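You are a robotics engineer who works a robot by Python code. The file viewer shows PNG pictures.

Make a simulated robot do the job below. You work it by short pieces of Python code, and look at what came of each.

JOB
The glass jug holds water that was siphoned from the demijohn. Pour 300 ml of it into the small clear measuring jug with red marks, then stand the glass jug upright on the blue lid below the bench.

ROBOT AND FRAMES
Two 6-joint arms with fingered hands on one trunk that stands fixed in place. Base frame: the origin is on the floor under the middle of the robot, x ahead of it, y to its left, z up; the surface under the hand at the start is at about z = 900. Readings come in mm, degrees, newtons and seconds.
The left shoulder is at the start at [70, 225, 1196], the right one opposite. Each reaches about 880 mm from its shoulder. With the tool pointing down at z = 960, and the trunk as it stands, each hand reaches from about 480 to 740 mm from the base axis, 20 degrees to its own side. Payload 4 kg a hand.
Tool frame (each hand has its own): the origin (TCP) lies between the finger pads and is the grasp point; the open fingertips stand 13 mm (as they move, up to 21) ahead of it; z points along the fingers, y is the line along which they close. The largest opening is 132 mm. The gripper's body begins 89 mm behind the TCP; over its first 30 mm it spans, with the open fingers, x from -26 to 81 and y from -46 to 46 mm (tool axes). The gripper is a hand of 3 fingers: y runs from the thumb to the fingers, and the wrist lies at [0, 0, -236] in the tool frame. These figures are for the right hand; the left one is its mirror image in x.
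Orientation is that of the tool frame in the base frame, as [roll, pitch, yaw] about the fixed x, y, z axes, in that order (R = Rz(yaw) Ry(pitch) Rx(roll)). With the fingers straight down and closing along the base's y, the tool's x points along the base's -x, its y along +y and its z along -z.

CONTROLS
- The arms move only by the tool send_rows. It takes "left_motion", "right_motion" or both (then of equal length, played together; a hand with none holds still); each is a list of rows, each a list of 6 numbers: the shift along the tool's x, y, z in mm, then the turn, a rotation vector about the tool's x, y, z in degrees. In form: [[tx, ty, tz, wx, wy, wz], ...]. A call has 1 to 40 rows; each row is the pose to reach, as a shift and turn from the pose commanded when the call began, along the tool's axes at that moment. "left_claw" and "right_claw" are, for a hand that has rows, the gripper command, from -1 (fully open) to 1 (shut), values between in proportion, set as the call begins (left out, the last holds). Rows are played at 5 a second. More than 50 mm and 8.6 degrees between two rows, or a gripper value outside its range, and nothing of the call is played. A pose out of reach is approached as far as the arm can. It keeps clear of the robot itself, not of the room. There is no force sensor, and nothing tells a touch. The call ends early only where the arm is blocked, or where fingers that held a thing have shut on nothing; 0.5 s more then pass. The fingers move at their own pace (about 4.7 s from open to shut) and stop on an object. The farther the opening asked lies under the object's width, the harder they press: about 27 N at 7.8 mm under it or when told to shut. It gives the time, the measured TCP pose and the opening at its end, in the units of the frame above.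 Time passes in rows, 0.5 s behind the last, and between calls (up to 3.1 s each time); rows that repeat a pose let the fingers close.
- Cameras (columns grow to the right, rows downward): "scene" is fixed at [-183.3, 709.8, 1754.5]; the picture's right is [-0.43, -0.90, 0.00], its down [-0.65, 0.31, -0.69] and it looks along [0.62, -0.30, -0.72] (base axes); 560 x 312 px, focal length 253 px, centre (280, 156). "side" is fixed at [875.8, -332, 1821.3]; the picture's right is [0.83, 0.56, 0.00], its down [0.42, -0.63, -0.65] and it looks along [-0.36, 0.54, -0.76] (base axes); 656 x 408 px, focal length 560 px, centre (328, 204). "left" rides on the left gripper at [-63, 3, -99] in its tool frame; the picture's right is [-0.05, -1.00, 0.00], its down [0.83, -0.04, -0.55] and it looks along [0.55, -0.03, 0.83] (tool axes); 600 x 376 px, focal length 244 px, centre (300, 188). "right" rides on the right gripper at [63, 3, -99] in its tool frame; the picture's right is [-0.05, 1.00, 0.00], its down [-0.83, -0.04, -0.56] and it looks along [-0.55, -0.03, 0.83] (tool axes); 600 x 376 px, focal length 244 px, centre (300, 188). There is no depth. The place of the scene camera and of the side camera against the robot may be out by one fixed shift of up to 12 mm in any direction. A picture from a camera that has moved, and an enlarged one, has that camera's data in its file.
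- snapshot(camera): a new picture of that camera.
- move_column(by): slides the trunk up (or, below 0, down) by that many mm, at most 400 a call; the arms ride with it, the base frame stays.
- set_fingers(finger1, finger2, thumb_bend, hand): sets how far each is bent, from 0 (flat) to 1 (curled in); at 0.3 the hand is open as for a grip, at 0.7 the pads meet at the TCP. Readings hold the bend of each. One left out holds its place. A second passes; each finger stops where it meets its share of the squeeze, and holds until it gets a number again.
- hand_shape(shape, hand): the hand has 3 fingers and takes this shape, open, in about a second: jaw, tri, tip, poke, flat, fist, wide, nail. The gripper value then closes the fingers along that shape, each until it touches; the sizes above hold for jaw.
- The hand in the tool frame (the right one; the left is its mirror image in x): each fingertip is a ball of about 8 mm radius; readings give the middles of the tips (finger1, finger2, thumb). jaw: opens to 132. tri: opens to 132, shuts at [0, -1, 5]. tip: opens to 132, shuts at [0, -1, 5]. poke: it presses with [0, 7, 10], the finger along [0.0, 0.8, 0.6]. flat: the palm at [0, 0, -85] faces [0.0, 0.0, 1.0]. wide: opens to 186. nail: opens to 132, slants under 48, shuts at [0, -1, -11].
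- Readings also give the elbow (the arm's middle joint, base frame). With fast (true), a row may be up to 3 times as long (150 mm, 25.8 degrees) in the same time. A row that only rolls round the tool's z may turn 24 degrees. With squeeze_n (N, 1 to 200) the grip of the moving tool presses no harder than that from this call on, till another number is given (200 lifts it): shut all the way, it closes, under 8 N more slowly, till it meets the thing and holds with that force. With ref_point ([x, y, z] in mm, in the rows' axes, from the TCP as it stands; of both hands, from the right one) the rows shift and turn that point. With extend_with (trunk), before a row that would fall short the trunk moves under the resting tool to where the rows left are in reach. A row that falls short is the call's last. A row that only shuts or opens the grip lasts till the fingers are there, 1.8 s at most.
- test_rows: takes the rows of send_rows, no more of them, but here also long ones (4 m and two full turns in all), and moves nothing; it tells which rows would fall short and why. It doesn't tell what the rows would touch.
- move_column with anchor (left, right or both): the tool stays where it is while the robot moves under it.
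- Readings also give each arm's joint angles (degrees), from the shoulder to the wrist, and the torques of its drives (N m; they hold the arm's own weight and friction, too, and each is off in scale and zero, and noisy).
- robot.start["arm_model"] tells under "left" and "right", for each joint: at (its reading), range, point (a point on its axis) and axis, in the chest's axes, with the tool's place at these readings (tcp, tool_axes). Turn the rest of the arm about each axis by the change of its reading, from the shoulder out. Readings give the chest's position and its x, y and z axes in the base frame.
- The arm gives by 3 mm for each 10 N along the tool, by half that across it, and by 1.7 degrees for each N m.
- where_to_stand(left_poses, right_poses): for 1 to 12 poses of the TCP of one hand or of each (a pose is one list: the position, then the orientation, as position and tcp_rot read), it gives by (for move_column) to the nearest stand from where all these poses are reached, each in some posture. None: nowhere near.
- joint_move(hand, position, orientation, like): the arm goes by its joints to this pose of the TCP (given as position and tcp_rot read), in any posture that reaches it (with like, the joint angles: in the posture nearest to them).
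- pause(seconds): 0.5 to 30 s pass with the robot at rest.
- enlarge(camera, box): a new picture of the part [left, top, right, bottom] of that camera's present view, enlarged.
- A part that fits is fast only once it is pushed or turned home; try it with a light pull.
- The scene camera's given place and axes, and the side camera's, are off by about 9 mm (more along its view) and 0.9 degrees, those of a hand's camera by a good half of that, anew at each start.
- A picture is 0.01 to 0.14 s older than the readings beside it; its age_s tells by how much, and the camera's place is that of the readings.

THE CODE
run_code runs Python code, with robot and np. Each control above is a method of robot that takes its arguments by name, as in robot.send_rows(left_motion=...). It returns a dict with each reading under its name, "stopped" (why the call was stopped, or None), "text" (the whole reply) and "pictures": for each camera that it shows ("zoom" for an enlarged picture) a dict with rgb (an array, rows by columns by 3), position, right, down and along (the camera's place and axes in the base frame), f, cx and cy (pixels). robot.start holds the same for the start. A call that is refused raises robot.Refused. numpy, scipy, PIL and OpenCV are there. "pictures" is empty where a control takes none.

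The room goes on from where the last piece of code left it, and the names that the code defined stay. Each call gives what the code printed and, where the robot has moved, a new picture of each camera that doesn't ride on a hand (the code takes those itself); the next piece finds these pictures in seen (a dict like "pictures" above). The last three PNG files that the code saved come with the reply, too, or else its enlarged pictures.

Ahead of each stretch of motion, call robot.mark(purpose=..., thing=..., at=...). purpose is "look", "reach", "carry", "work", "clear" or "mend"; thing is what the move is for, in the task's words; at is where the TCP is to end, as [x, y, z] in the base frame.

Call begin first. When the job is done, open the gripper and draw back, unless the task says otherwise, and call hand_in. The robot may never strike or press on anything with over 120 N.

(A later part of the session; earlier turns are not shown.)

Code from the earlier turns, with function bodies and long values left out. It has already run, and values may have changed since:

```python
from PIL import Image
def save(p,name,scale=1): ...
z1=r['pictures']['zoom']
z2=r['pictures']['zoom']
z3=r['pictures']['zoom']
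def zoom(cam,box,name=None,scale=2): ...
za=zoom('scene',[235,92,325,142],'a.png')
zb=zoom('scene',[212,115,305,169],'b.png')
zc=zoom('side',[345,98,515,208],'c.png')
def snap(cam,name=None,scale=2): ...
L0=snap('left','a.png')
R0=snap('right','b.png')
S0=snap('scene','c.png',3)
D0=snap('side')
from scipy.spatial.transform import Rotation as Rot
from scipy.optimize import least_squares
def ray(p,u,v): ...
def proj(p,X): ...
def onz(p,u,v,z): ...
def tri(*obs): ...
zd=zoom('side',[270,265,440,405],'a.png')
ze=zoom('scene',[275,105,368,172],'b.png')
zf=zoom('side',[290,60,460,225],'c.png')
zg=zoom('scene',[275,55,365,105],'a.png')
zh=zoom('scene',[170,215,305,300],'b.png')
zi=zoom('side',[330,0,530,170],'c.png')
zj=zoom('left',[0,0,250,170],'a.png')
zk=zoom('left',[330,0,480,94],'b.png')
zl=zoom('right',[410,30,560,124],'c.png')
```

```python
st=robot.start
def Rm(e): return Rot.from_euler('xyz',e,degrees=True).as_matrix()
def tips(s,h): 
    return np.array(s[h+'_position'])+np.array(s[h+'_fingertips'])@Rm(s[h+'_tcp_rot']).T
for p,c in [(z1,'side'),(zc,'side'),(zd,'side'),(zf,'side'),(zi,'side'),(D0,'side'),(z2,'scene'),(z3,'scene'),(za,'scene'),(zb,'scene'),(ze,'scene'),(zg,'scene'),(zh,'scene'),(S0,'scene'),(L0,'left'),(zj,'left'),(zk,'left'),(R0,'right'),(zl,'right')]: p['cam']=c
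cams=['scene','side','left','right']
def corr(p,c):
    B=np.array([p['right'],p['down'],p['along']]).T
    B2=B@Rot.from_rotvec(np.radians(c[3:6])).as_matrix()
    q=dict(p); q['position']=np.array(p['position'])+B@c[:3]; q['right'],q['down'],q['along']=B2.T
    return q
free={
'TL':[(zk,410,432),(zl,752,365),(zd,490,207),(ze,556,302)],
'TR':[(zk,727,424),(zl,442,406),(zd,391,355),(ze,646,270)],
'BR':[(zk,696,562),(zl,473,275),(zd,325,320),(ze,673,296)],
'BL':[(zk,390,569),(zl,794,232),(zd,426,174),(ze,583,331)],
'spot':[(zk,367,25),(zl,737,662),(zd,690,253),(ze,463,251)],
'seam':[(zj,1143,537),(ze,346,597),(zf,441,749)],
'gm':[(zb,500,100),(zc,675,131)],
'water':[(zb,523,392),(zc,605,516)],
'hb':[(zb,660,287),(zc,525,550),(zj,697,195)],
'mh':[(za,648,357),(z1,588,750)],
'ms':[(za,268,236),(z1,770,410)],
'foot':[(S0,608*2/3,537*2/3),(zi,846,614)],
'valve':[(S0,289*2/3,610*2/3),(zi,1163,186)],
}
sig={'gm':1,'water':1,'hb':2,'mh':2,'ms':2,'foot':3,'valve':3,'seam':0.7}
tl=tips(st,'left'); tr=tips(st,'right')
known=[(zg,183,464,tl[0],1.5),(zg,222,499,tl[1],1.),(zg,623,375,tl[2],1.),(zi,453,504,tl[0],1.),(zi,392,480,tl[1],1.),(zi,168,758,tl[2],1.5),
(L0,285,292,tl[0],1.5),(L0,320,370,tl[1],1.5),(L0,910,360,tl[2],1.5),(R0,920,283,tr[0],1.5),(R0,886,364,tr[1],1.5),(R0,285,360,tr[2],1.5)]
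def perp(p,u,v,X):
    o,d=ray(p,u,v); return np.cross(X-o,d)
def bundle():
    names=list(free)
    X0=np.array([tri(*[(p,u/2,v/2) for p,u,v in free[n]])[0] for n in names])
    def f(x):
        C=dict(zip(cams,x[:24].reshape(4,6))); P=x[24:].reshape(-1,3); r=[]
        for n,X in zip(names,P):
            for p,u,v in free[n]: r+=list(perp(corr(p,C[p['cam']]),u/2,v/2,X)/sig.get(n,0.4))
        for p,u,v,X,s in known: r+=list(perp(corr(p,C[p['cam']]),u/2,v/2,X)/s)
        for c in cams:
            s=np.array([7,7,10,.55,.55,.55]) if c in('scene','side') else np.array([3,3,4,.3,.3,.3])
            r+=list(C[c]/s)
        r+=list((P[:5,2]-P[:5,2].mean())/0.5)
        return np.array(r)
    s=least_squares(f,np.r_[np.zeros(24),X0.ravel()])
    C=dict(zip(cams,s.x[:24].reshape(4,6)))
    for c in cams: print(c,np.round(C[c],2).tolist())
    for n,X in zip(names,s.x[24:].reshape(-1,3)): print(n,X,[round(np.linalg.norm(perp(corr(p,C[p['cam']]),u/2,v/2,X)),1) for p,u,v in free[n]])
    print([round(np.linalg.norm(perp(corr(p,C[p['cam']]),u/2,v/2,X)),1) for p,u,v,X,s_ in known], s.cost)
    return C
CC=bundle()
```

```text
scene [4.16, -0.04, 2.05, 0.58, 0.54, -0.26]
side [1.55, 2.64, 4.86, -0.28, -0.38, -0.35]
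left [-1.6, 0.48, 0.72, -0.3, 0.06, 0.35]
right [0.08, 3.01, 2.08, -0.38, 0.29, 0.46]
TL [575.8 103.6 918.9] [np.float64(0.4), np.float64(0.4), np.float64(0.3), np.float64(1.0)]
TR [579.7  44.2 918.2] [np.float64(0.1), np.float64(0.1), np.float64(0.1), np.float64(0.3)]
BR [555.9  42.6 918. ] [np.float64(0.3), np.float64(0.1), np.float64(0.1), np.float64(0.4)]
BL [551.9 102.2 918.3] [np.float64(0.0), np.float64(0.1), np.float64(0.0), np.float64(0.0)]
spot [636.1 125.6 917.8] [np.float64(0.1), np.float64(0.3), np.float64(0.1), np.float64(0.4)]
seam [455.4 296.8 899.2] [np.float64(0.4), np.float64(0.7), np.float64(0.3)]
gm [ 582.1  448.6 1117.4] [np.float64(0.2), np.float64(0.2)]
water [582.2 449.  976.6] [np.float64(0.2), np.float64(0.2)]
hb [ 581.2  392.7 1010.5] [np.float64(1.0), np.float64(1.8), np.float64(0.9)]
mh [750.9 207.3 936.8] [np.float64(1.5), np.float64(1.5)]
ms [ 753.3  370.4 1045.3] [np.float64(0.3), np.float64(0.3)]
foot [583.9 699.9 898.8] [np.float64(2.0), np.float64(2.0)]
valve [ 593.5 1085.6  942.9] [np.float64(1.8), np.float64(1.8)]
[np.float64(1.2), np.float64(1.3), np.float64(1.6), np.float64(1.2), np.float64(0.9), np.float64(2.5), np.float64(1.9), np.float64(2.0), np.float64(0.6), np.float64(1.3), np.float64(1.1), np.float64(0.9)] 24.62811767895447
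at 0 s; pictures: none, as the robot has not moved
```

```python
from PIL import ImageDraw
def K(p): return corr(p,CC[p['cam']])
def zoom(cam,box,name=None,scale=2):
    r=robot.enlarge(camera=cam,box=box); z=r['pictures']['zoom']; z['cam']=cam
    if name: save(z,name,scale)
    return z
def snap(cam,name=None,scale=2):
    r=robot.snapshot(camera=cam); p=r['pictures'][cam]; p['cam']=cam
    if name: save(p,name,scale)
    return p
def fitcirc(obs,x0):
    def f(x):
        return [np.linalg.norm(onz(K(p),u/2,v/2,x[2])[:2]-x[:2])-x[3] for p,pts in obs for u,v in pts]
    s=least_squares(f,x0); return s.x,np.abs(s.fun).max()
print('g rim',fitcirc([(zb,[(500,38),(601,100),(500,163),(570,55),(570,145),(430,58)]),(zc,[(535,125),(680,222),(817,150),(570,185),(780,200),(570,66)])],[582,449,1117,37]))
print('g water',fitcirc([(zb,[(418,395),(530,320),(628,390),(520,465),(450,342),(600,340),(450,448),(600,440)]),(zc,[(467,510),(600,415),(742,525),(610,617),(700,455),(500,572),(700,596)])],[582,449,977,42]))
print('m rim',fitcirc([(za,[(440,110),(592,195),(440,289),(545,133),(545,261),(340,131)]),(z1,[(582,490),(706,602),(832,525),(620,568),(800,580),(615,430)])],[752,300,1042,58]))
print('lid circ',fitcirc([(zh,[(460,345),(550,252),(630,325),(540,421),(485,280),(605,272),(605,390),(485,402)]),(zc,[(62,635),(165,550),(95,575)]),(zj,[(767,540),(735,585),(625,525)])],[400,600,500,50]))
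def T2(*obs): return tri(*[(K(p),u/2,v/2) for p,u,v in obs])
print('hose bend',T2((zh,515,152),(zc,283,328),(zj,520,578)))
print('lid corner -x-y',T2((zh,757,440),(zf,381,665),(zj,862,665)))
print('lid corner -x+y',T2((zh,428,577),(zf,555,445)))
# hose path: intersect scene-pixel rays with the side picture's hose polyline
hs=np.array([(867,0),(820,95),(770,200),(725,280),(680,355),(620,435),(575,500),(550,570),(520,615),(470,655),(417,682),(412,735)])/2
hs=np.vstack([np.linspace(a,b,30) for a,b in zip(hs[:-1],hs[1:])])
for u,v in [(640,310),(655,370),(664,440),(671,510),(680,580),(686,650),(692,703),(677,735)]:
    best=min((tri((K(S0),u/3,v/3),(K(zi),a,b)) for a,b in hs),key=lambda t:t[1][0]); print(u,v,best)
def circ(c,r,n=72):
    t=np.linspace(0,2*np.pi,n+1); return np.array(c)+np.stack([r*np.cos(t),r*np.sin(t),0*t],1)
def overlay(p,curves,name,scale=2,col=(255,0,0)):
    im=Image.fromarray(np.asarray(p['rgb']).astype(np.uint8)); im=im.resize((im.width*scale,im.height*scale),Image.LANCZOS); d=ImageDraw.Draw(im)
    for c in curves:
        uv=proj(K(p),np.atleast_2d(c))*scale
        for u,v in uv: d.ellipse([u-1,v-1,u+1,v+1],fill=col)
    im.save(name)
G=np.array([582.1,448.8,900.])
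cv=[circ(G+[0,0,h],r) for h,r in [(0,38),(12,45),(76.6,42),(170,45),(217.5,37)]]
overlay(zb,cv,'a.png'); overlay(zc,cv,'b.png'); overlay(zj,cv,'c.png')
```

```text
g rim (array([ 582.2,  448.6, 1117.6,   35. ]), np.float64(0.8510914901463096))
g water (array([581.9, 448.8, 977.4,  39.3]), np.float64(1.9476295568102628))
m rim (array([ 751.5,  299.5, 1043.6,   59.6]), np.float64(1.7148914567185685))
lid circ (array([332.9, 675.5, 561.2,  53.4]), np.float64(3.568482660772119))
hose bend (array([361. , 667.4, 755.3]), array([7.3, 3.9, 4.1]))
lid corner -x-y (array([220.1, 578. , 544.4]), array([0.7, 5.2, 5.6]))
lid corner -x+y (array([222.8, 780. , 565.2]), array([3.7, 3.7]))
640 310 (array([ 562.3,  590.5, 1266. ]), array([0.2, 0.2]))
655 370 (array([ 545.2,  590.4, 1193. ]), array([0.1, 0.1]))
664 440 (array([ 518.2,  601.2, 1106.9]), array([0., 0.]))
671 510 (array([ 483.2,  616.4, 1019.9]), array([0., 0.]))
680 580 (array([452.7, 629.3, 914.6]), array([0., 0.]))
686 650 (array([406.3, 648.7, 819.7]), array([0.3, 0.3]))
692 703 (array([367.6, 662.8, 745.6]), array([0., 0.]))
677 735 (array([350.7, 695.8, 707. ]), array([0.1, 0.1]))
at 0 s; pictures: a.png, b.png, c.png
```

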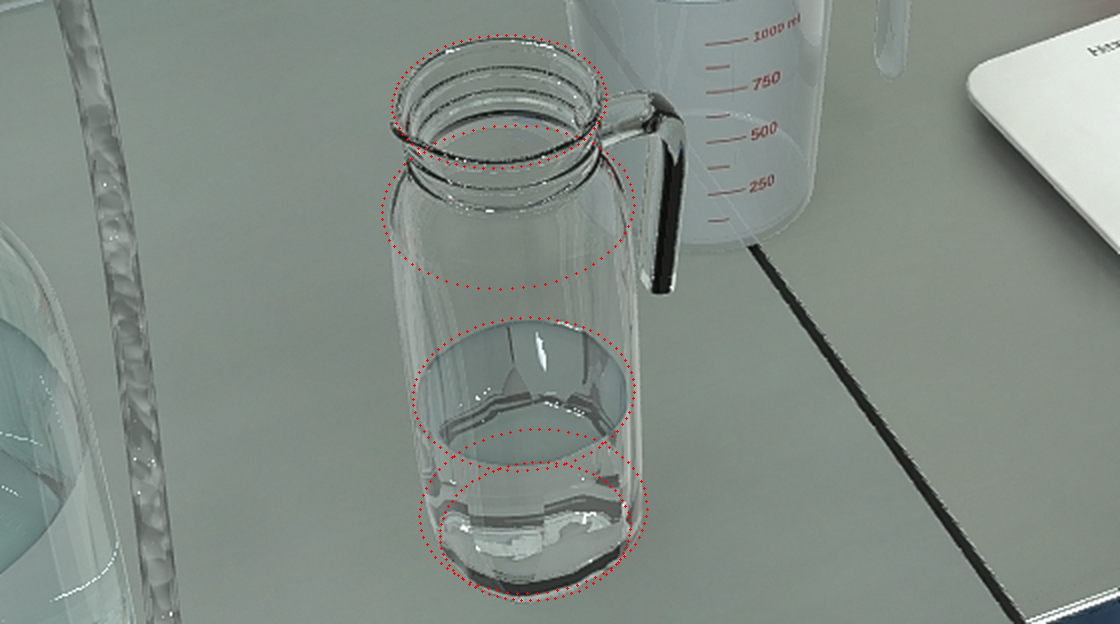

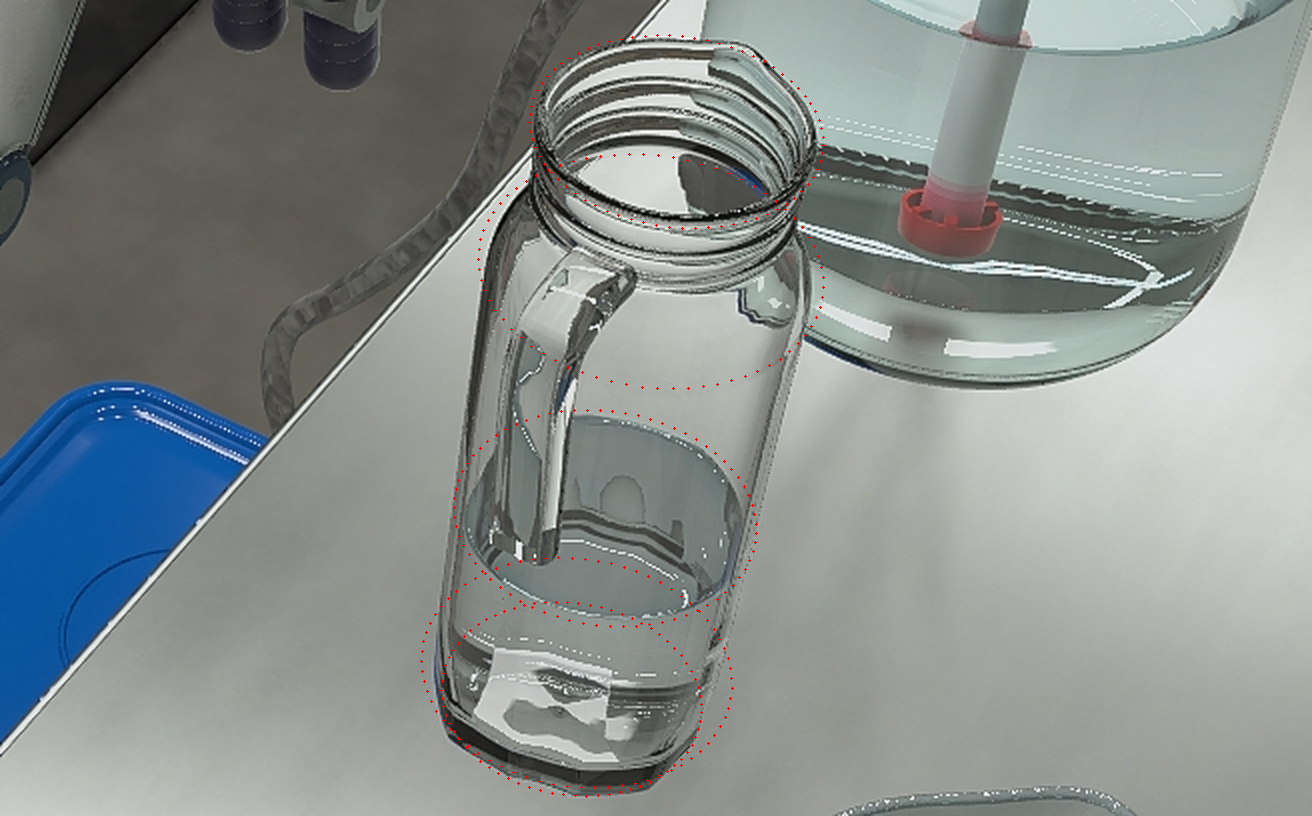

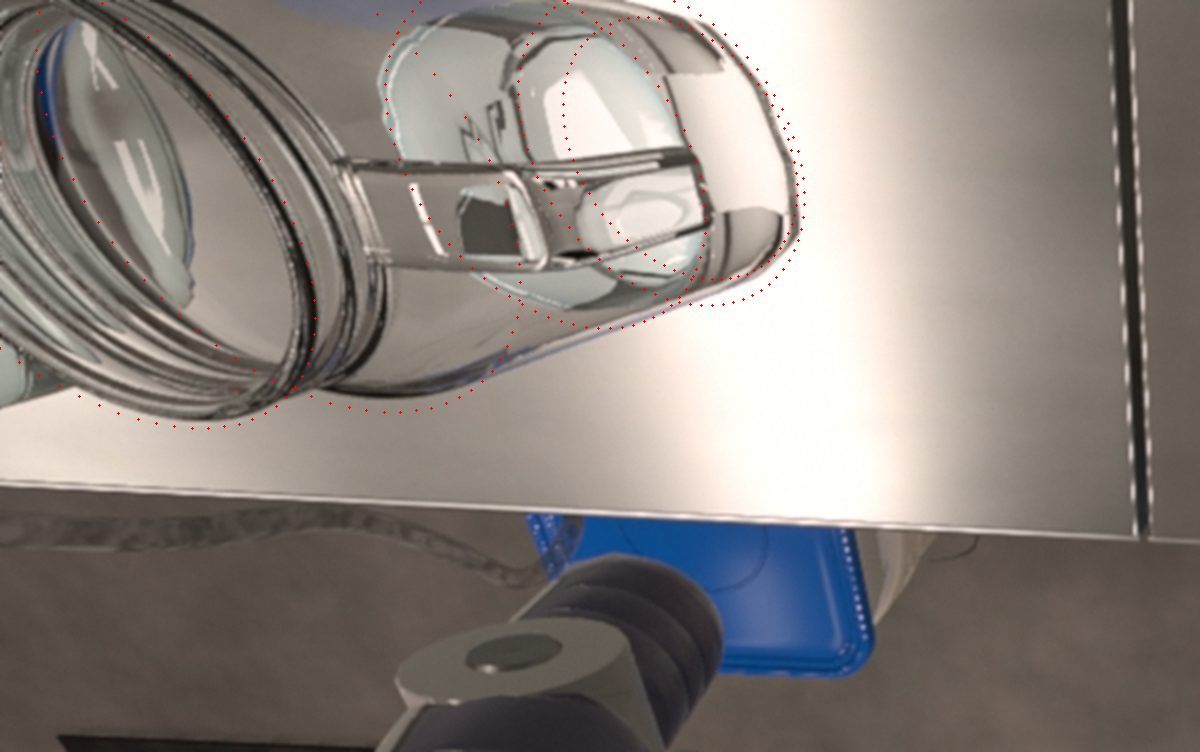

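```python
AM=robot.start['arm_model']['left']
at=np.array(AM['at']); PT=np.array(AM['point']); AX=np.array(AM['axis']); RG=np.array(AM['range'])
CH_P=np.array(st['chest position']); CH_R=np.array(st['chest axes']).T
def fk(q,dz=0,full=False,chR=None):
    R=np.eye(3); t=np.zeros(3); pts=[]
    for i in range(7):
        pts.append(R@PT[i]+t)
        if i==2: continue
        Ri=Rot.from_rotvec(AX[i]/np.linalg.norm(AX[i])*np.radians(q[i]-at[i])).as_matrix()
        t=t+R@(PT[i]-Ri@PT[i]); R=R@Ri
    p=R@np.array(AM['tcp'])+t; Rt=R@np.array(AM['tool_axes']).T
    cR=CH_R if chR is None else chR
    o=CH_P+[0,0,dz]
    if full: return cR@p+o,cR@Rt,np.array(pts)@cR.T+o
    return cR@p+o,cR@Rt
print(fk(st['left_joint angles']),fk(st['left_joint angles'],chR=CH_R.T),st['left_position'])
print(np.round(fk(st['left_joint angles'])[1],3).tolist(),np.round(fk(st['left_joint angles'],chR=CH_R.T)[1],3).tolist(),np.round(Rm(st['left_tcp_rot']),3).tolist())
```

```text
(array([ 523.8,  225.6, 1249.8]), array([[-1.,  0.,  0.],
       [ 0.,  1.,  0.],
       [-0.,  0., -1.]])) (array([ 521.4,  225.6, 1268.9]), array([[-1. ,  0. ,  0.1],
       [ 0. ,  1. ,  0. ],
       [-0.1,  0. , -1. ]])) [549.2, 225.0, 1240.0]
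[[-1.0, 0.0, 0.017], [0.0, 1.0, 0.002], [-0.017, 0.002, -1.0]] [[-0.998, 0.0, 0.056], [0.0, 1.0, 0.002], [-0.056, 0.002, -0.998]] [[-1.0, -0.0, -0.005], [-0.0, 1.0, 0.0], [0.005, 0.0, -1.0]]
at 0 s; pictures: none, as the robot has not moved
```

```python
r=robot.snapshot(camera='scene'); print(r['text']); print(r.keys())
p,R,pts=fk(st['left_joint angles'],full=True); print(pts)
zz=zoom('scene',[270,0,450,105])
overlay(zz,[np.linspace(pts[5]-[0,50,0],pts[5]+[0,50,0],21),np.linspace(pts[3]-[0,50,0],pts[3]+[0,50,0],21),np.linspace(pts[5],p,30),np.linspace(np.array(st['left_position']),np.array(st['left_position'])+[0,0,236],10)],'a.png')
print(robot.test_rows(left_motion=[[0,0,10,0,0,0]]))
```

```text
taken
dict_keys(['stopped', 'text', 'taken', 'pictures'])
[[  70.1  155.2 1195.3]
 [  70.1  225.2 1195.3]
 [ 100.8  225.2 1287.1]
 [ 200.8  225.2 1491.7]
 [ 305.2  225.2 1510.2]
 [ 519.7  225.2 1486.1]
 [ 520.6  225.3 1431.2]]
{'stopped': None, 'text': 'every row is in reach\nleft fingertips at the last pose, as now bent (base frame): [[557.0, 299.0, 1225.0], [533.0, 299.0, 1225.0], [545.0, 150.0, 1226.0]]', 'every row is in reach': '', 'left fingertips at the last pose, as now bent (base frame)': [[557.0, 299.0, 1225.0], [533.0, 299.0, 1225.0], [545.0, 150.0, 1226.0]], 'pictures': {}}
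at 0 s; pictures: scene, side, a.png
```

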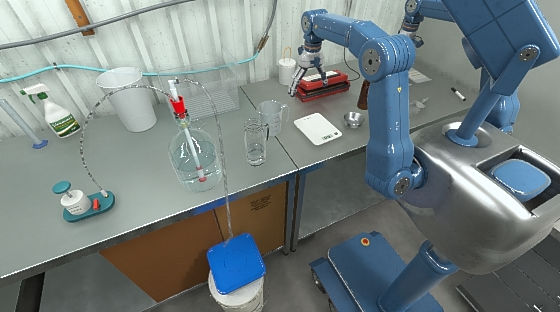

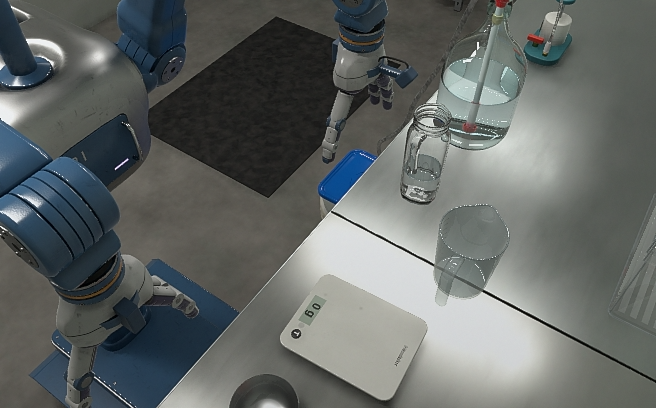

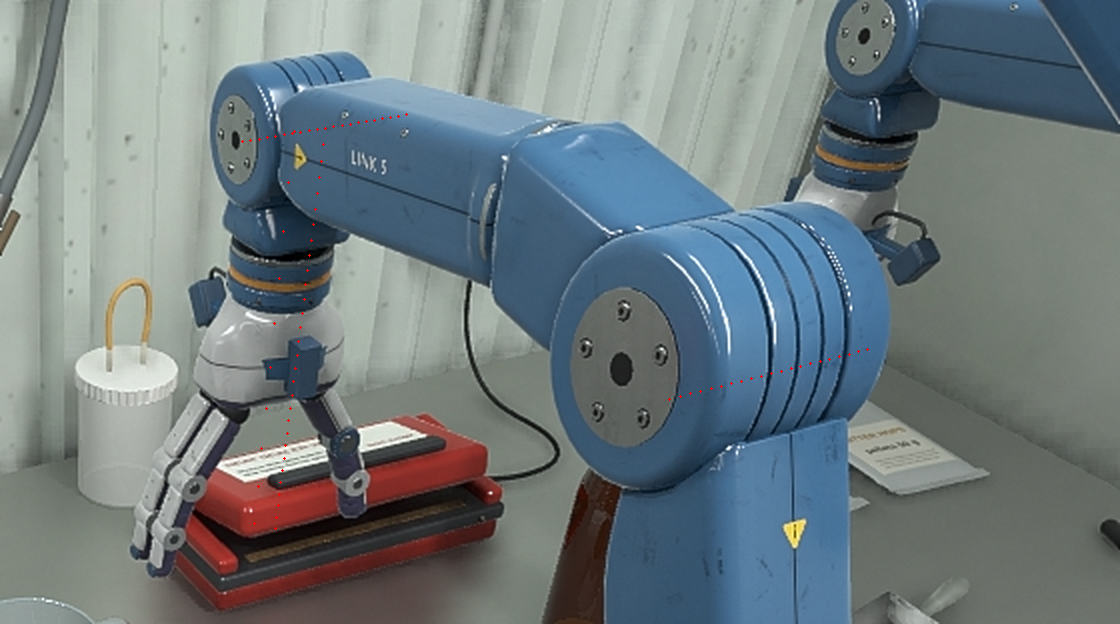

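```python
Rt_=Rot.from_euler('y',1.2,degrees=True).as_matrix()
CH_P=Rt_@np.array(st['chest position']); CH_R=Rt_@np.array(st['chest axes']).T
print(fk(st['left_joint angles'])[0])
idx=[0,1,3,4,5,6]
def ik(p,R,q0,dz=0):
    def f(x):
        q=np.zeros(7); q[idx]=x; a,b=fk(q,dz)
        return np.r_[a-p,300*Rot.from_matrix(b@R.T).as_rotvec()]
    x0=np.clip(np.array(q0,float)[idx],RG[idx,0]+.01,RG[idx,1]-.01)
    s=least_squares(f,x0,bounds=(RG[idx,0],RG[idx,1]))
    q=np.zeros(7); q[idx]=s.x
    return q,np.linalg.norm(s.fun)
def Rz(a): return Rot.from_euler('z',a,degrees=True).as_matrix()
def Ry(a): return Rot.from_euler('y',a,degrees=True).as_matrix()
def Rx(a): return Rot.from_euler('x',a,degrees=True).as_matrix()
def H(yaw=0,pitch=0,tilt=0):
    # tool z along +x (yawed), camera up; pitch = fingers pointing down; tilt = jug top toward +y
    return Rz(yaw)@Rx(-tilt)@Ry(90+pitch)
from scipy.spatial.transform import Slerp
def seg(p0,R0,p1,R1,n):
    sl=Slerp([0,1],Rot.from_matrix([R0,R1]))
    return [(np.array(p0)+(np.array(p1)-np.array(p0))*t,sl(t).as_matrix()) for t in np.linspace(0,1,n+1)[1:]]
def run_ik(path,q,dz=0,every=1):
    for i,(p,R) in enumerate(path):
        q1,e=ik(p,R,q,dz); d=np.abs(q1-q).max(); q=q1
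        if i%every==every-1 or i==len(path)-1 or e>1:
            pts=fk(q,dz,True)[2]; print(i,p,'q',q[idx],'e %.1f d %.1f'%(e,d),'el',pts[3].round(),'wr',pts[5].round())
    return q
P0=np.array(st['left_position']); R0_=Rm(st['left_tcp_rot']); q=np.array(st['left_joint angles'])
q=run_ik(seg(P0,R0_,[490,449,990],H(),12),q,every=3)
qg=run_ik(seg([490,449,990],H(),[585,449,980],H(),2),q)
print('pour')
q=run_ik(seg([585,449,980],H(),[590,200,1050],H(),4),qg,every=2)
q=run_ik(seg([590,200,1050],H(),[750,150,1050],H(tilt=50),4),q,every=2)
qp=run_ik(seg([750,150,1050],H(tilt=50),[750,150,1100],H(tilt=90),4),q,every=2)
print('lid')
for dz in (0,-100,-200):
  for yaw in (0,30,60,90):
    print(dz,yaw,end=' '); run_ik([(np.array([285,630,635]),H(yaw))],qg,dz)
```

```text
[ 549.9  225.6 1238.6]
1 [ 539.3  262.3 1198.3] q [170.    6.9  98.   -7.5 -57.6  91.2] e 13.9 d 11.4 el [ 187.  264. 1502.] wr [ 496.  262. 1426.]
2 [ 534.4  281.  1177.5] q [170.   11.4 103.9 -13.8 -46.5  93.9] e 34.9 d 11.1 el [ 186.  289. 1498.] wr [ 486.  280. 1391.]
3 [ 529.5  299.7 1156.7] q [170.   16.8 111.2 -26.  -33.5 101.9] e 51.8 d 12.9 el [ 184.  319. 1491.] wr [ 469.  293. 1349.]
4 [ 524.5  318.3 1135.8] q [170.   24.  120.9 -60.9 -21.1 131.5] e 62.2 d 34.9 el [ 182.  356. 1477.] wr [ 440.  300. 1298.]
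5 [ 519.6  337.  1115. ] q [ 170.    35.4  128.8 -110.8  -24.1  172. ] e 65.2 d 49.9 el [ 176.  412. 1446.] wr [ 409.  310. 1254.]
6 [ 514.7  355.7 1094.2] q [ 170.    58.5  132.4 -133.3  -37.   172. ] e 72.2 d 23.1 el [ 157.  500. 1353.] wr [ 388.  337. 1205.]
7 [ 509.7  374.3 1073.3] q [ 170.    83.2  142.6 -158.1  -58.7  172. ] e 67.8 d 24.8 el [ 132.  545. 1225.] wr [ 339.  313. 1156.]
8 [ 504.8  393.  1052.5] q [ 170.    89.8  142.6 -164.   -61.5  170.7] e 77.9 d 6.6 el [ 125.  548. 1189.] wr [ 337.  314. 1146.]
9 [ 499.9  411.7 1031.7] q [ 170.    93.   138.6 -164.   -58.   167.1] e 105.4 d 4.1 el [ 121.  547. 1171.] wr [ 352.  330. 1137.]
10 [ 494.9  430.3 1010.8] q [ 170.    98.9  131.3 -164.   -49.6  160. ] e 140.6 d 8.5 el [ 115.  544. 1139.] wr [ 374.  359. 1117.]
11 [490. 449. 990.] q [126.4  90.  119.6 -71.5  66.3  55.5] e 58.1 d 115.9 el [ 112.  548. 1169.] wr [280. 417. 932.]
0 [537.5 449.  985. ] q [134.3  90.  116.5 -67.8  55.6  55.9] e 32.2 d 10.8 el [ 116.  548. 1172.] wr [319. 433. 954.]
1 [585. 449. 980.] q [141.   90.  113.6 -64.7  45.7  56. ] e 1.4 d 9.9 el [ 118.  548. 1174.] wr [350. 448. 979.]
pour
1 [ 587.5  324.5 1015. ] q [126.8  43.6 129.4 -34.2  85.7  64. ] e 0.0 d 22.6 el [ 303.  448. 1305.] wr [ 351.  324. 1015.]
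3 [ 590.  200. 1050.] q [129.6 -12.5 135.7   9.9  96.6  99. ] e 0.0 d 29.9 el [ 361.  155. 1366.] wr [ 354.  200. 1050.]
1 [ 670.  175. 1050.] q [128.5 -15.4 120.2  12.3  82.  122.8] e 0.0 d 11.3 el [ 361.  139. 1358.] wr [ 434.  175. 1050.]
3 [ 750.  150. 1050.] q [123.8 -15.3 102.1  13.8  69.1 143.4] e 0.0 d 10.1 el [ 373.  140. 1336.] wr [ 514.  150. 1050.]
1 [ 750.  150. 1075.] q [127.9 -15.9 104.   13.8  66.8 164.1] e 0.0 d 10.4 el [ 362.  137. 1355.] wr [ 514.  150. 1075.]
2 [ 750.   150.  1087.5] q [129.2 -15.8 103.6  14.3  65.4 172. ] e 11.1 d 7.9 el [ 358.  137. 1361.] wr [ 518.  150. 1085.]
3 [ 750.  150. 1100.] q [128.9 -17.9  98.3  21.8  60.2 172. ] e 55.5 d 7.5 el [ 356.  126. 1358.] wr [ 539.  131. 1097.]
lid
0 0 0 [285 630 635] q [ 158.6  143.4   28.5 -164.    75.1  121.5] e 45.9 d 99.3 el [ 23. 417. 943.] wr [ 48. 592. 677.]
0 30 0 [285 630 635] q [ 150.7  147.    49.8 -131.9   56.6   98.5] e 27.6 d 67.2 el [-16. 401. 945.] wr [ 79. 525. 667.]
0 60 0 [285 630 635] q [145.9 147.   74.6 -81.1  55.7  55.2] e 65.1 d 57.0 el [-37. 401. 955.] wr [152. 463. 706.]
0 90 0 [285 630 635] q [155.2 147.   80.2 -50.6  76.   33.1] e 99.6 d 57.0 el [  4. 401. 937.] wr [249. 446. 739.]
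-100 0 0 [285 630 635] q [ 144.7  134.4   45.5 -153.7   73.6  121.5] e 0.0 d 89.0 el [-15. 456. 894.] wr [ 49. 630. 635.]
-100 30 0 [285 630 635] q [ 133.2  138.    76.1 -109.1   58.1   81.9] e 0.0 d 48.0 el [-63. 441. 911.] wr [ 80. 512. 635.]
-100 60 0 [285 630 635] q [141.8 147.   87.2 -78.3  66.6  46.4] e 0.7 d 57.0 el [-53. 401. 865.] wr [167. 426. 636.]
-100 90 0 [285 630 635] q [153.9 147.   90.4 -54.4  87.2  26.9] e 39.0 d 57.0 el [ -2. 401. 839.] wr [269. 416. 673.]
-200 0 0 [285 630 635] q [ 108.   110.1   75.5 -113.5   78.6  103.9] e 0.0 d 48.8 el [ -2. 528. 933.] wr [ 49. 630. 635.]
-200 30 0 [285 630 635] q [102.9 107.   99.5 -75.   82.2  74.7] e 0.0 d 38.1 el [  9. 534. 945.] wr [ 80. 512. 635.]
-200 60 0 [285 630 635] q [124.6 124.5 109.9 -57.   84.4  43. ] e 0.0 d 38.8 el [-41. 491. 868.] wr [167. 425. 635.]
-200 90 0 [285 630 635] q [150.9 141.8 104.5 -52.7  98.9  18.8] e 0.0 d 53.2 el [ -7. 425. 760.] wr [285. 394. 635.]
at 0 s; pictures: none, as the robot has not moved
```

```python
M=np.array([751.5,299.5,1043.6]); LIP=np.array([0,39,217.6])
def jug2tcp(pj,Rj,g): return pj+Rj@g[0],Rj@g[1]
def pourpose(phi,tilt,back=25,up=24):
    Rj=Rz(phi)@Rx(-tilt); lip=M+Rz(phi)@[0,-back,up]
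    return lip-Rj@LIP,Rj
for pitch in (0,10,15):
  for yg in (10,20,30):
    g=(np.array([0,0,78.]),H(yg,pitch))
    q,e=ik(*jug2tcp(G,np.eye(3),g),[125,40,0,125,-30,80,65]); print('pitch',pitch,'yaw',yg,'grasp',q[idx],round(e,1))
    for phi in (-10,-25,-40):
        q2,e=ik(*jug2tcp(*pourpose(phi,92),g),[128,0,0,105,0,66,160]); pts=fk(q2,0,True)[2]
        print('     phi',phi,q2[idx],round(e,1),pts[3].round(),pts[5].round())
```

```text
pitch 0 yaw 10 grasp [127.2  66.7 118.2 -43.7  73.4  59.2] 0.0
     phi -10 [139.8   0.9 116.3 -11.5  60.3 172. ] 90.0 [ 331.  230. 1416.] [ 479.  228. 1133.]
     phi -25 [144.8  18.2 125.4 -35.7  59.8 172. ] 62.8 [ 301.  326. 1423.] [ 434.  276. 1137.]
     phi -40 [148.7  34.8 126.9 -56.7  49.3 172. ] 55.6 [ 263.  409. 1401.] [ 418.  314. 1139.]
pitch 0 yaw 20 grasp [121.1  49.5 120.4 -23.4  89.7  65.7] 0.0
     phi -10 [143.8 -18.7  98.9  20.4  21.8 172. ] 87.4 [ 304.  122. 1418.] [ 546.  128. 1210.]
     phi -25 [150.4  18.7 126.1 -33.9  46.8 172. ] 72.8 [ 277.  328. 1441.] [ 434.  276. 1168.]
     phi -40 [154.6  34.7 128.  -53.8  36.4 172. ] 63.9 [ 241.  409. 1417.] [ 418.  311. 1171.]
pitch 0 yaw 30 grasp [117.8  34.1 120.3  -1.1  97.5  75.3] 0.0
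     phi -10 [146.9 -17.3  95.6  20.8   5.3 172. ] 70.5 [ 293.  129. 1431.] [ 556.  129. 1251.]
     phi -25 [154.6  18.  125.8 -31.6  34.7 172. ] 87.0 [ 259.  325. 1455.] [ 437.  275. 1194.]
     phi -40 [158.9  32.9 128.3 -50.5  25.8 172. ] 76.9 [ 226.  400. 1433.] [ 418.  306. 1197.]
pitch 10 yaw 10 grasp [147.   90.  121.9 -33.   48.1  29.7] 4.4
     phi -10 [140.6  10.4 119.7 -26.9  62.5 172. ] 93.9 [ 324.  283. 1415.] [ 461.  260. 1128.]
     phi -25 [144.4  24.  125.  -46.5  58.2 172. ] 77.9 [ 296.  357. 1412.] [ 432.  292. 1130.]
     phi -40 [147.8  38.6 126.9 -65.2  48.6 172. ] 88.8 [ 259.  426. 1388.] [ 414.  322. 1129.]
pitch 10 yaw 20 grasp [132.7  59.4 124.5 -19.9  73.7  53.5] 0.0
     phi -10 [146.3  12.4 121.5 -26.   49.9 172. ] 108.7 [ 300.  294. 1435.] [ 457.  264. 1159.]
     phi -25 [150.6  26.2 126.9 -44.5  45.1 172. ] 91.6 [ 268.  367. 1427.] [ 426.  294. 1160.]
     phi -40 [155.1  41.3 129.2 -62.1  33.8 172. ] 98.6 [ 229.  438. 1398.] [ 408.  321. 1162.]
pitch 10 yaw 30 grasp [127.1  39.8 124.5   0.1  84.6  67.6] 0.0
     phi -10 [151.1  13.2 121.6 -23.3  36.9 172. ] 125.0 [ 279.  299. 1450.] [ 457.  267. 1188.]
     phi -25 [155.8  27.5 127.8 -41.9  32.7 172. ] 108.3 [ 245.  374. 1439.] [ 423.  295. 1187.]
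     phi -40 [160.9  42.5 130.2 -58.6  21.  172. ] 111.2 [ 206.  443. 1406.] [ 405.  320. 1190.]
pitch 15 yaw 10 grasp [150.5  90.  122.7 -22.   45.8  21.3] 10.3
     phi -10 [140.5  13.5 120.2 -32.7  62.8 172. ] 98.2 [ 322.  301. 1412.] [ 457.  269. 1124.]
     phi -25 [144.   26.2 124.8 -51.2  57.9 172. ] 89.2 [ 294.  368. 1406.] [ 430.  299. 1126.]
     phi -40 [146.7  39.  126.7 -68.6  49.7 172. ] 106.7 [ 262.  428. 1383.] [ 413.  324. 1123.]
pitch 15 yaw 20 grasp [138.7  64.3 125.7 -15.   66.1  45.5] 0.0
     phi -10 [146.5  16.5 122.8 -32.   50.4 172. ] 115.4 [ 296.  317. 1431.] [ 449.  275. 1154.]
     phi -25 [150.6  29.3 127.4 -49.1  44.5 172. ] 104.2 [ 264.  383. 1420.] [ 422.  300. 1156.]
     phi -40 [155.1  43.6 129.8 -65.5  33.1 172. ] 117.3 [ 225.  448. 1390.] [ 404.  323. 1157.]
pitch 15 yaw 30 grasp [131.8  42.5 125.6   2.3  77.8  63.1] 0.0
     phi -10 [152.2  19.3 124.2 -30.   37.5 172. ] 133.7 [ 269.  332. 1445.] [ 443.  281. 1183.]
     phi -25 [156.6  32.1 128.8 -46.3  31.2 172. ] 121.1 [ 236.  397. 1430.] [ 416.  303. 1183.]
     phi -40 [163.   48.6 131.4 -62.   16.5 172. ] 129.4 [ 190.  467. 1387.] [ 397.  326. 1189.]
at 0 s; pictures: none, as the robot has not moved
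```

```python
RG0=RG.copy(); RG[6]=[-400,400]
for pitch in (0,12):
  for yg in (0,15,30,45):
    g=(np.array([0,0,78.]),H(yg,pitch))
    q,e=ik(*jug2tcp(G,np.eye(3),g),[125,40,0,125,-30,80,65]); print('pitch',pitch,'yaw',yg,'grasp',q[idx],round(e,1))
    for phi in (45,30,15,0,-20,-40,-60):
        q2,e=ik(*jug2tcp(*pourpose(phi,92),g),[128,0,0,105,0,66,160]); pts=fk(q2,0,True)[2]
        print('     phi',phi,q2[idx],round(e,1),pts[3].round(),pts[5].round())
RG[:]=RG0
```

```text
pitch 0 yaw 0 grasp [140.4  90.  113.6 -65.1  46.3  56.2] 2.1
     phi 45 [ 89.1 -18.9  10.7  83.2  64.6 106.1] 1.5 [ 399.  121. 1152.] [ 698.   18. 1112.]
     phi 30 [117.1 -22.6  65.6  67.   55.8 144.1] 0.0 [ 376.  101. 1297.] [ 628.   40. 1112.]
     phi 15 [127.6 -23.   88.8  41.6  54.1 170.5] 3.9 [ 352.   99. 1346.] [ 567.   85. 1111.]
     phi 0 [133.7 -19.3 105.   16.   61.8 187.6] 0.0 [ 340.  119. 1377.] [ 515.  136. 1111.]
     phi -20 [136.6   0.5 116.6 -21.4  72.3 188.4] 0.0 [ 343.  228. 1402.] [ 474.  227. 1111.]
     phi -40 [139.   28.3 115.4 -65.   63.3 189.2] 0.0 [ 308.  378. 1384.] [ 466.  326. 1111.]
     phi -60 [ 138.4   43.3  101.7 -107.1   64.6  213.1] 0.0 [ 277.  446. 1345.] [ 492.  423. 1111.]
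pitch 0 yaw 15 grasp [123.7  57.8 119.6 -33.8  82.6  61.9] 0.0
     phi 45 [ 98.7 -18.5  18.2 103.5  60.7  96.5] 0.0 [ 402.  123. 1204.] [ 704.   24. 1173.]
     phi 30 [123.9 -22.1  66.3  85.7  41.  128.4] 0.0 [ 363.  104. 1330.] [ 634.   46. 1173.]
     phi 15 [135.2 -23.   89.1  50.1  32.7 162.4] 0.6 [ 330.   99. 1378.] [ 573.   85. 1173.]
     phi 0 [141.9 -18.8 105.   11.4  38.9 190.2] 0.0 [ 312.  121. 1411.] [ 523.  138. 1173.]
     phi -20 [145.8   0.3 116.6 -26.7  49.2 194.5] 0.0 [ 307.  227. 1439.] [ 482.  226. 1173.]
     phi -40 [148.3  27.5 115.8 -71.6  42.5 199.5] 0.0 [ 276.  374. 1418.] [ 473.  323. 1173.]
     phi -60 [ 147.4   42.8  102.8 -121.8   49.9  228.4] 0.0 [ 252.  444. 1374.] [ 498.  417. 1173.]
pitch 0 yaw 30 grasp [117.8  34.1 120.3  -1.1  97.5  75.3] 0.0
     phi 45 [ 99.9 -16.3  10.7 125.1  62.2  78.3] 6.9 [ 406.  135. 1211.] [ 711.   46. 1228.]
     phi 30 [126.1 -19.1  60.2 117.5  34.7  96. ] 0.0 [ 362.  120. 1344.] [ 654.   59. 1230.]
     phi 15 [138.3 -19.8  83.2  87.8  15.4 121.8] 0.0 [ 324.  116. 1395.] [ 595.   93. 1230.]
     phi 0 [146.  -16.3  99.1   2.   14.4 196. ] 0.0 [ 298.  135. 1429.] [ 547.  140. 1230.]
     phi -20 [151.2  -1.3 111.2 -44.2  26.7 213.7] 0.0 [ 282.  218. 1458.] [ 505.  220. 1230.]
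     phi -40 [153.6  21.3 112.  -91.3  28.7 226.1] 0.0 [ 261.  342. 1446.] [ 492.  309. 1230.]
     phi -60 [ 152.3   36.5  101.4 -137.2   43.8  247.5] 0.0 [ 247.  417. 1406.] [ 511.  397. 1230.]
pitch 0 yaw 45 grasp [115.6  15.6 116.   30.7  95.4  85.8] 0.0
     phi 45 [103.8 -13.2  10.7 143.4  65.2  66.3] 24.2 [ 408.  152. 1233.] [ 716.   79. 1272.]
     phi 30 [122.5 -14.9  45.2 148.8  44.6  62.5] 0.0 [ 377.  142. 1330.] [ 685.   80. 1278.]
     phi 15 [136.4 -15.5  71.1 -21.7 -23.8 227.7] 0.0 [ 335.  139. 1393.] [ 631.  104. 1278.]
     phi 0 [145.2 -13.1  87.6  17.6 -11.4 177.1] 0.0 [ 304.  152. 1430.] [ 584.  142. 1279.]
     phi -20 [ 152.    -3.2  100.9 -110.    17.4  281. ] 0.0 [ 278.  207. 1460.] [ 541.  209. 1278.]
     phi -40 [ 154.8   13.   104.4 -127.5   27.9  268.9] 0.0 [ 262.  297. 1462.] [ 522.  286. 1278.]
     phi -60 [ 153.8   27.    97.7 -151.    44.8  265.8] 0.0 [ 254.  371. 1435.] [ 532.  366. 1278.]
pitch 12 yaw 0 grasp [147.2  90.  116.  -43.   35.3  37.8] 24.6
     phi 45 [109.2 -18.1  50.7  68.7  55.3 134.4] 0.0 [ 396.  125. 1260.] [ 669.   55. 1110.]
     phi 30 [121.7 -19.3  76.9  45.7  51.9 161.1] 0.0 [ 373.  119. 1322.] [ 608.   85. 1110.]
     phi 15 [128.8 -16.9  94.2  19.7  56.8 181.4] 0.0 [ 358.  131. 1358.] [ 558.  129. 1110.]
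     phi 0 [132.6  -8.6 105.5  -6.   65.5 190.2] 0.0 [ 354.  177. 1382.] [ 520.  185. 1110.]
     phi -20 [134.9  11.3 111.1 -43.4  68.9 191. ] 0.0 [ 345.  288. 1390.] [ 495.  271. 1110.]
     phi -40 [135.7  30.4 105.3 -83.8  65.5 202.7] 0.0 [ 315.  388. 1367.] [ 501.  361. 1110.]
     phi -60 [ 130.9   37.2   88.7 -113.1   79.5  221.4] 0.0 [ 312.  420. 1335.] [ 537.  443. 1110.]
pitch 12 yaw 15 grasp [141.6  76.3 124.3 -25.5  59.1  38.6] 0.0
     phi 45 [115.9 -17.5  52.5  88.5  43.2 121.9] 0.0 [ 387.  128. 1295.] [ 673.   62. 1170.]
     phi 30 [128.5 -18.6  77.5  57.5  32.9 153.2] 0.0 [ 356.  122. 1355.] [ 614.   91. 1170.]
     phi 15 [136.1 -16.2  94.3  18.   35.  184.9] 0.0 [ 336.  135. 1391.] [ 565.  133. 1170.]
     phi 0 [140.5  -8.1 105.4 -12.9  43.7 198.7] 0.0 [ 326.  180. 1416.] [ 528.  187. 1170.]
     phi -20 [143.3  11.1 111.1 -50.7  48.1 202.7] 0.0 [ 313.  287. 1425.] [ 503.  271. 1170.]
     phi -40 [144.   29.8 105.7 -95.5  48.8 218.9] 0.0 [ 288.  385. 1399.] [ 508.  357. 1170.]
     phi -60 [ 138.9   36.8   89.8 -126.2   68.   235.1] 0.0 [ 291.  418. 1365.] [ 543.  437. 1170.]
pitch 12 yaw 30 grasp [129.   40.9 125.    0.9  81.9  65.9] 0.0
     phi 45 [118.3 -15.   47.  118.1  38.   96. ] 0.0 [ 386.  142. 1309.] [ 688.   80. 1225.]
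     phi 30 [131.4 -15.7  72.2  95.6  18.2 116.1] 0.0 [ 352.  138. 1371.] [ 633.  104. 1225.]
     phi 15 [139.6 -13.5  88.7  15.5  11.5 187.1] 0.0 [ 326.  150. 1408.] [ 587.  141. 1225.]
     phi 0 [144.7  -6.9  99.7 -34.6  21.6 221.5] 0.0 [ 310.  187. 1433.] [ 551.  189. 1225.]
     phi -20 [148.1   8.6 105.9 -72.6  31.2 230.6] 0.0 [ 294.  273. 1445.] [ 526.  264. 1225.]
     phi -40 [ 148.5   24.5  102.  -114.1   40.8  244.7] 0.0 [ 279.  359. 1424.] [ 527.  344. 1225.]
     phi -60 [ 143.7   32.2   88.4 -138.8   62.8  250.7] 0.0 [ 285.  397. 1392.] [ 556.  418. 1225.]
pitch 12 yaw 45 grasp [125.   18.8 120.7  30.8  81.8  80.1] 0.0
     phi 45 [113.8 -11.1  30.2 148.4  47.3  67. ] 0.0 [ 399.  163. 1288.] [ 713.  107. 1273.]
     phi 30 [129.6 -11.6  60.4 -23.2 -25.4 235.1] 0.0 [ 361.  161. 1366.] [ 664.  124. 1273.]
     phi 15 [138.5  -9.9  77.2  11.7 -13.1 190.5] 0.0 [ 333.  170. 1407.] [ 622.  152. 1273.]
     phi 0 [ 144.3   -5.4   88.5 -119.    16.2  307. ] 0.0 [ 312.  195. 1432.] [ 588.  191. 1273.]
     phi -20 [ 148.5    5.1   95.9 -116.9   28.8  280.5] 0.0 [ 294.  254. 1448.] [ 561.  254. 1273.]
     phi -40 [ 149.1   17.1   94.6 -135.2   43.3  273.2] 0.0 [ 284.  320. 1439.] [ 557.  322. 1273.]
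     phi -60 [ 145.4   25.1   84.7 -149.9   63.4  265.8] 0.0 [ 290.  362. 1413.] [ 576.  387. 1273.]
at 0 s; pictures: none, as the robot has not moved
```

```python
for pitch in (12,18):
  for yg in (18,22,26):
    g=(np.array([0,0,78.]),H(yg,pitch))
    q,e=ik(*jug2tcp(G,np.eye(3),g),[125,40,0,125,-30,80,65]); print('pitch',pitch,'yaw',yg,'grasp',q[idx],round(e,1))
    p,R=jug2tcp(G,np.eye(3),g)
    q,e=ik(p-70*R[:,2],R,[125,40,0,125,-30,80,65]); print('          pre',q[idx],round(e,1))
    for phi in (28,34):
      q2=[128,-15,0,80,50,50,100]
      for tilt in (30,60,76,90,97):
        q2,e=ik(*jug2tcp(*pourpose(phi,tilt),g),q2); pp,_,pts=fk(q2,0,True)
        print('     phi',phi,tilt,q2[idx],round(e,1),pts[5].round(),pp.round())
print('sealer',[T2((zg,u,v),(R0,a,b)) for u,v,a,b in [(345,553,836,468),(400,385,830,505),(935,375,558,478)]])
```

```text
pitch 12 yaw 18 grasp [137.2  66.6 124.8 -21.5  66.7  46.5] 0.0
          pre [143.8  90.  136.8 -25.6  70.4  21.9] 20.5
     phi 28 30 [106.4 -20.   58.8  84.5  49.6  72.4] 0.0 [ 635.   50. 1044.] [812. 186. 966.]
     phi 28 60 [118.  -20.8  66.7  81.8  36.6 102.5] 0.0 [ 632.   56. 1118.] [ 829.  153. 1032.]
     phi 28 76 [124.6 -20.   72.8  72.2  31.  125.7] 0.0 [ 623.   73. 1153.] [ 831.  149. 1072.]
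     phi 28 90 [129.9 -18.4  78.7  58.1  28.6 150.8] 0.0 [ 612.   94. 1178.] [ 829.  154. 1107.]
     phi 28 97 [132.4 -17.3  81.7  49.9  28.7 164.2] 0.0 [ 605.  107. 1188.] [ 826.  159. 1123.]
     phi 34 30 [ 99.7 -19.1  44.6  92.7  55.2  61.8] 0.0 [ 662.   39. 1044.] [823. 193. 966.]
     phi 34 60 [112.2 -19.9  54.9  92.8  42.3  90.8] 0.0 [ 658.   45. 1118.] [ 844.  162. 1032.]
     phi 34 76 [119.6 -19.4  62.8  86.   35.7 112.3] 0.0 [ 647.   61. 1153.] [ 847.  159. 1072.]
     phi 34 90 [125.8 -18.4  70.3  74.3  31.7 135.9] 0.0 [ 634.   81. 1178.] [ 844.  163. 1107.]
     phi 34 97 [128.6 -17.6  74.   66.7  30.8 149.3] 0.0 [ 626.   93. 1188.] [ 840.  168. 1123.]
pitch 12 yaw 22 grasp [133.5  56.8 125.3 -14.7  73.8  53.9] 0.0
          pre [145.1  90.  138.3 -22.6  73.6  20.7] 6.2
     phi 28 30 [104.9 -20.2  53.7  92.1  51.4  65.5] 0.0 [ 646.   41. 1052.] [812. 186. 966.]
     phi 28 60 [118.  -20.7  63.7  92.2  35.9  93.1] 0.0 [ 640.   52. 1131.] [ 829.  153. 1032.]
     phi 28 76 [125.2 -19.6  70.8  82.9  28.2 115.8] 0.0 [ 629.   72. 1168.] [ 831.  149. 1072.]
     phi 28 90 [130.9 -17.7  77.4  65.8  23.9 143.5] 0.0 [ 616.   97. 1193.] [ 829.  154. 1107.]
     phi 28 97 [133.5 -16.4  80.7  54.5  23.4 159.6] 0.0 [ 609.  111. 1203.] [ 826.  159. 1123.]
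     phi 34 30 [ 96.5 -19.   36.5  99.1  58.4  54.5] 0.0 [ 674.   31. 1052.] [823. 193. 966.]
     phi 34 60 [111.6 -19.6  51.  101.8  42.9  82.5] 0.0 [ 667.   42. 1131.] [ 844.  162. 1032.]
     phi 34 76 [120.  -19.   60.6  95.8  34.2 103.2] 0.0 [ 654.   61. 1168.] [ 847.  159. 1072.]
     phi 34 90 [126.7 -17.7  69.   83.   28.2 127.8] 0.0 [ 638.   84. 1193.] [ 844.  163. 1107.]
     phi 34 97 [129.7 -16.8  73.2  73.5  26.5 142.8] 0.0 [ 629.   97. 1203.] [ 840.  168. 1123.]
pitch 12 yaw 26 grasp [130.9  48.4 125.3  -7.1  78.8  60.2] 0.0
          pre [136.3  63.4 138.9 -13.4  86.7  45. ] 0.0
     phi 28 30 [102.7 -20.1  47.6  99.   54.2  58.7] 0.0 [ 658.   33. 1059.] [812. 186. 966.]
     phi 28 60 [117.5 -20.4  60.2 102.8  36.4  83.3] 0.0 [ 650.   49. 1144.] [ 829.  153. 1032.]
     phi 28 76 [125.4 -19.1  68.4  95.6  26.6 103.7] 0.0 [ 637.   72. 1182.] [ 831.  149. 1072.]
     phi 28 90 [131.5 -16.9  75.8  77.1  19.9 132.3] 0.0 [ 622.  100. 1208.] [ 829.  154. 1107.]
     phi 28 97 [134.3 -15.5  79.4  62.3  18.4 151.8] 0.0 [ 614.  116. 1218.] [ 826.  159. 1123.]
     phi 34 30 [ 90.8 -18.7  23.6 104.8  63.1  45.5] 0.0 [ 686.   24. 1059.] [823. 193. 966.]
     phi 34 60 [110.5 -19.2  46.3 110.4  44.8  74.3] 0.0 [ 676.   39. 1144.] [ 844.  162. 1032.]
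     phi 34 76 [119.9 -18.4  57.7 106.4  33.9  93.4] 0.0 [ 661.   62. 1182.] [ 847.  159. 1072.]
     phi 34 90 [127.3 -16.9  67.4  94.1  25.6 117.2] 0.0 [ 644.   88. 1208.] [ 844.  163. 1107.]
     phi 34 97 [130.5 -15.9  72.   83.   22.6 133.4] 0.0 [ 634.  102. 1218.] [ 840.  168. 1123.]
pitch 18 yaw 18 grasp [145.1  73.5 125.9 -12.8  58.2  33.7] 0.0
          pre [150.9  90.  138.3 -12.   69.3  14. ] 28.5
     phi 28 30 [110.4 -19.   63.   86.2  42.3  71.5] 0.0 [ 634.   65. 1064.] [812. 186. 966.]
     phi 28 60 [120.9 -18.9  71.1  74.4  29.6 108.6] 0.0 [ 627.   78. 1128.] [ 829.  153. 1032.]
     phi 28 76 [126.6 -17.6  76.8  57.2  26.3 138.2] 0.0 [ 617.   97. 1157.] [ 831.  149. 1072.]
     phi 28 90 [131.  -15.7  82.1  39.2  27.5 166.3] 0.0 [ 606.  118. 1176.] [ 829.  154. 1107.]
     phi 28 97 [132.4 -15.2  82.2  38.5  27.5 172. ] 12.4 [ 606.  121. 1189.] [ 831.  157. 1125.]
     phi 34 30 [104.7 -18.3  50.9  95.7  48.1  61.4] 0.0 [ 659.   54. 1064.] [823. 193. 966.]
     phi 34 60 [116.1 -18.4  61.1  88.5  34.4  95.3] 0.0 [ 651.   66. 1128.] [ 844.  162. 1032.]
     phi 34 76 [122.5 -17.6  68.4  74.7  29.3 122.3] 0.0 [ 639.   84. 1157.] [ 847.  159. 1072.]
     phi 34 90 [127.6 -16.2  75.   57.2  28.3 150.7] 0.0 [ 626.  104. 1176.] [ 844.  163. 1107.]
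     phi 34 97 [129.9 -15.3  78.3  48.2  29.4 165. ] 0.0 [ 618.  115. 1183.] [ 840.  168. 1123.]
pitch 18 yaw 22 grasp [140.1  61.4 126.3  -8.5  65.5  45.3] 0.0
          pre [151.9  90.  139.5  -9.9  72.5  14. ] 14.0
     phi 28 30 [109.  -19.2  58.4  94.9  44.3  64.1] 0.0 [ 645.   56. 1072.] [812. 186. 966.]
     phi 28 60 [121.  -18.8  68.3  87.   28.2  97.4] 0.0 [ 635.   74. 1141.] [ 829.  153. 1032.]
     phi 28 76 [127.2 -17.3  75.   68.3  22.3 128.3] 0.0 [ 624.   96. 1171.] [ 831.  149. 1072.]
     phi 28 90 [132.  -15.   80.9  43.5  22.  162.6] 0.0 [ 611.  121. 1191.] [ 829.  154. 1107.]
     phi 28 97 [133.7 -14.2  81.9  38.8  22.3 172. ] 9.2 [ 609.  128. 1203.] [ 830.  158. 1125.]
     phi 34 30 [102.3 -18.3  44.4 102.9  51.3  54.6] 0.0 [ 671.   46. 1072.] [823. 193. 966.]
     phi 34 60 [115.8 -18.2  57.8  99.4  34.6  85.6] 0.0 [ 659.   63. 1141.] [ 844.  162. 1032.]
     phi 34 76 [122.9 -17.2  66.3  86.1  26.8 112.1] 0.0 [ 646.   84. 1171.] [ 847.  159. 1072.]
     phi 34 90 [128.5 -15.6  73.8  64.6  23.7 144.1] 0.0 [ 630.  107. 1191.] [ 844.  163. 1107.]
     phi 34 97 [131.  -14.5  77.5  52.2  24.2 161.5] 0.0 [ 621.  120. 1198.] [ 840.  168. 1123.]
pitch 18 yaw 26 grasp [136.8  52.1 126.4  -2.5  70.5  53.4] 0.0
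          pre [150.   82.2 140.5  -7.1  76.7  22.1] 0.0
     phi 28 30 [107.2 -19.2  52.9 102.7  47.2  57.1] 0.0 [ 656.   48. 1079.] [812. 186. 966.]
     phi 28 60 [120.7 -18.6  65.1 100.3  28.3  85.3] 0.0 [ 644.   71. 1153.] [ 829.  153. 1032.]
     phi 28 76 [127.5 -16.8  72.7  83.4  19.5 114.1] 0.0 [ 631.   96. 1185.] [ 831.  149. 1072.]
     phi 28 90 [132.7 -14.3  79.3  51.1  16.6 155.5] 0.0 [ 616.  124. 1205.] [ 829.  154. 1107.]
     phi 28 97 [134.7 -13.   81.4  38.9  17.2 172. ] 5.2 [ 611.  135. 1215.] [ 828.  158. 1124.]
     phi 34 30 [ 98.8 -18.1  36.  109.2  55.7  47.7] 0.0 [ 683.   39. 1079.] [823. 193. 966.]
     phi 34 60 [115.  -17.9  53.8 110.   36.   76.1] 0.0 [ 669.   61. 1153.] [ 844.  162. 1032.]
     phi 34 76 [123.  -16.7  63.8  99.3  25.7  99.9] 0.0 [ 653.   85. 1185.] [ 847.  159. 1072.]
     phi 34 90 [129.2 -14.8  72.3  75.5  19.7 133.9] 0.0 [ 635.  111. 1205.] [ 844.  163. 1107.]
     phi 34 97 [131.9 -13.6  76.4  58.6  19.2 155.4] 0.0 [ 626.  125. 1212.] [ 840.  168. 1123.]
sealer [(array([900.4,  29.5, 933.2]), array([4.1, 4.1])), (array([902.6,   0.4, 999.8]), array([7.9, 7.9])), (array([ 874.5, -285.3,  959.5]), array([0.3, 0.3]))]
at 0 s; pictures: none, as the robot has not moved
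```

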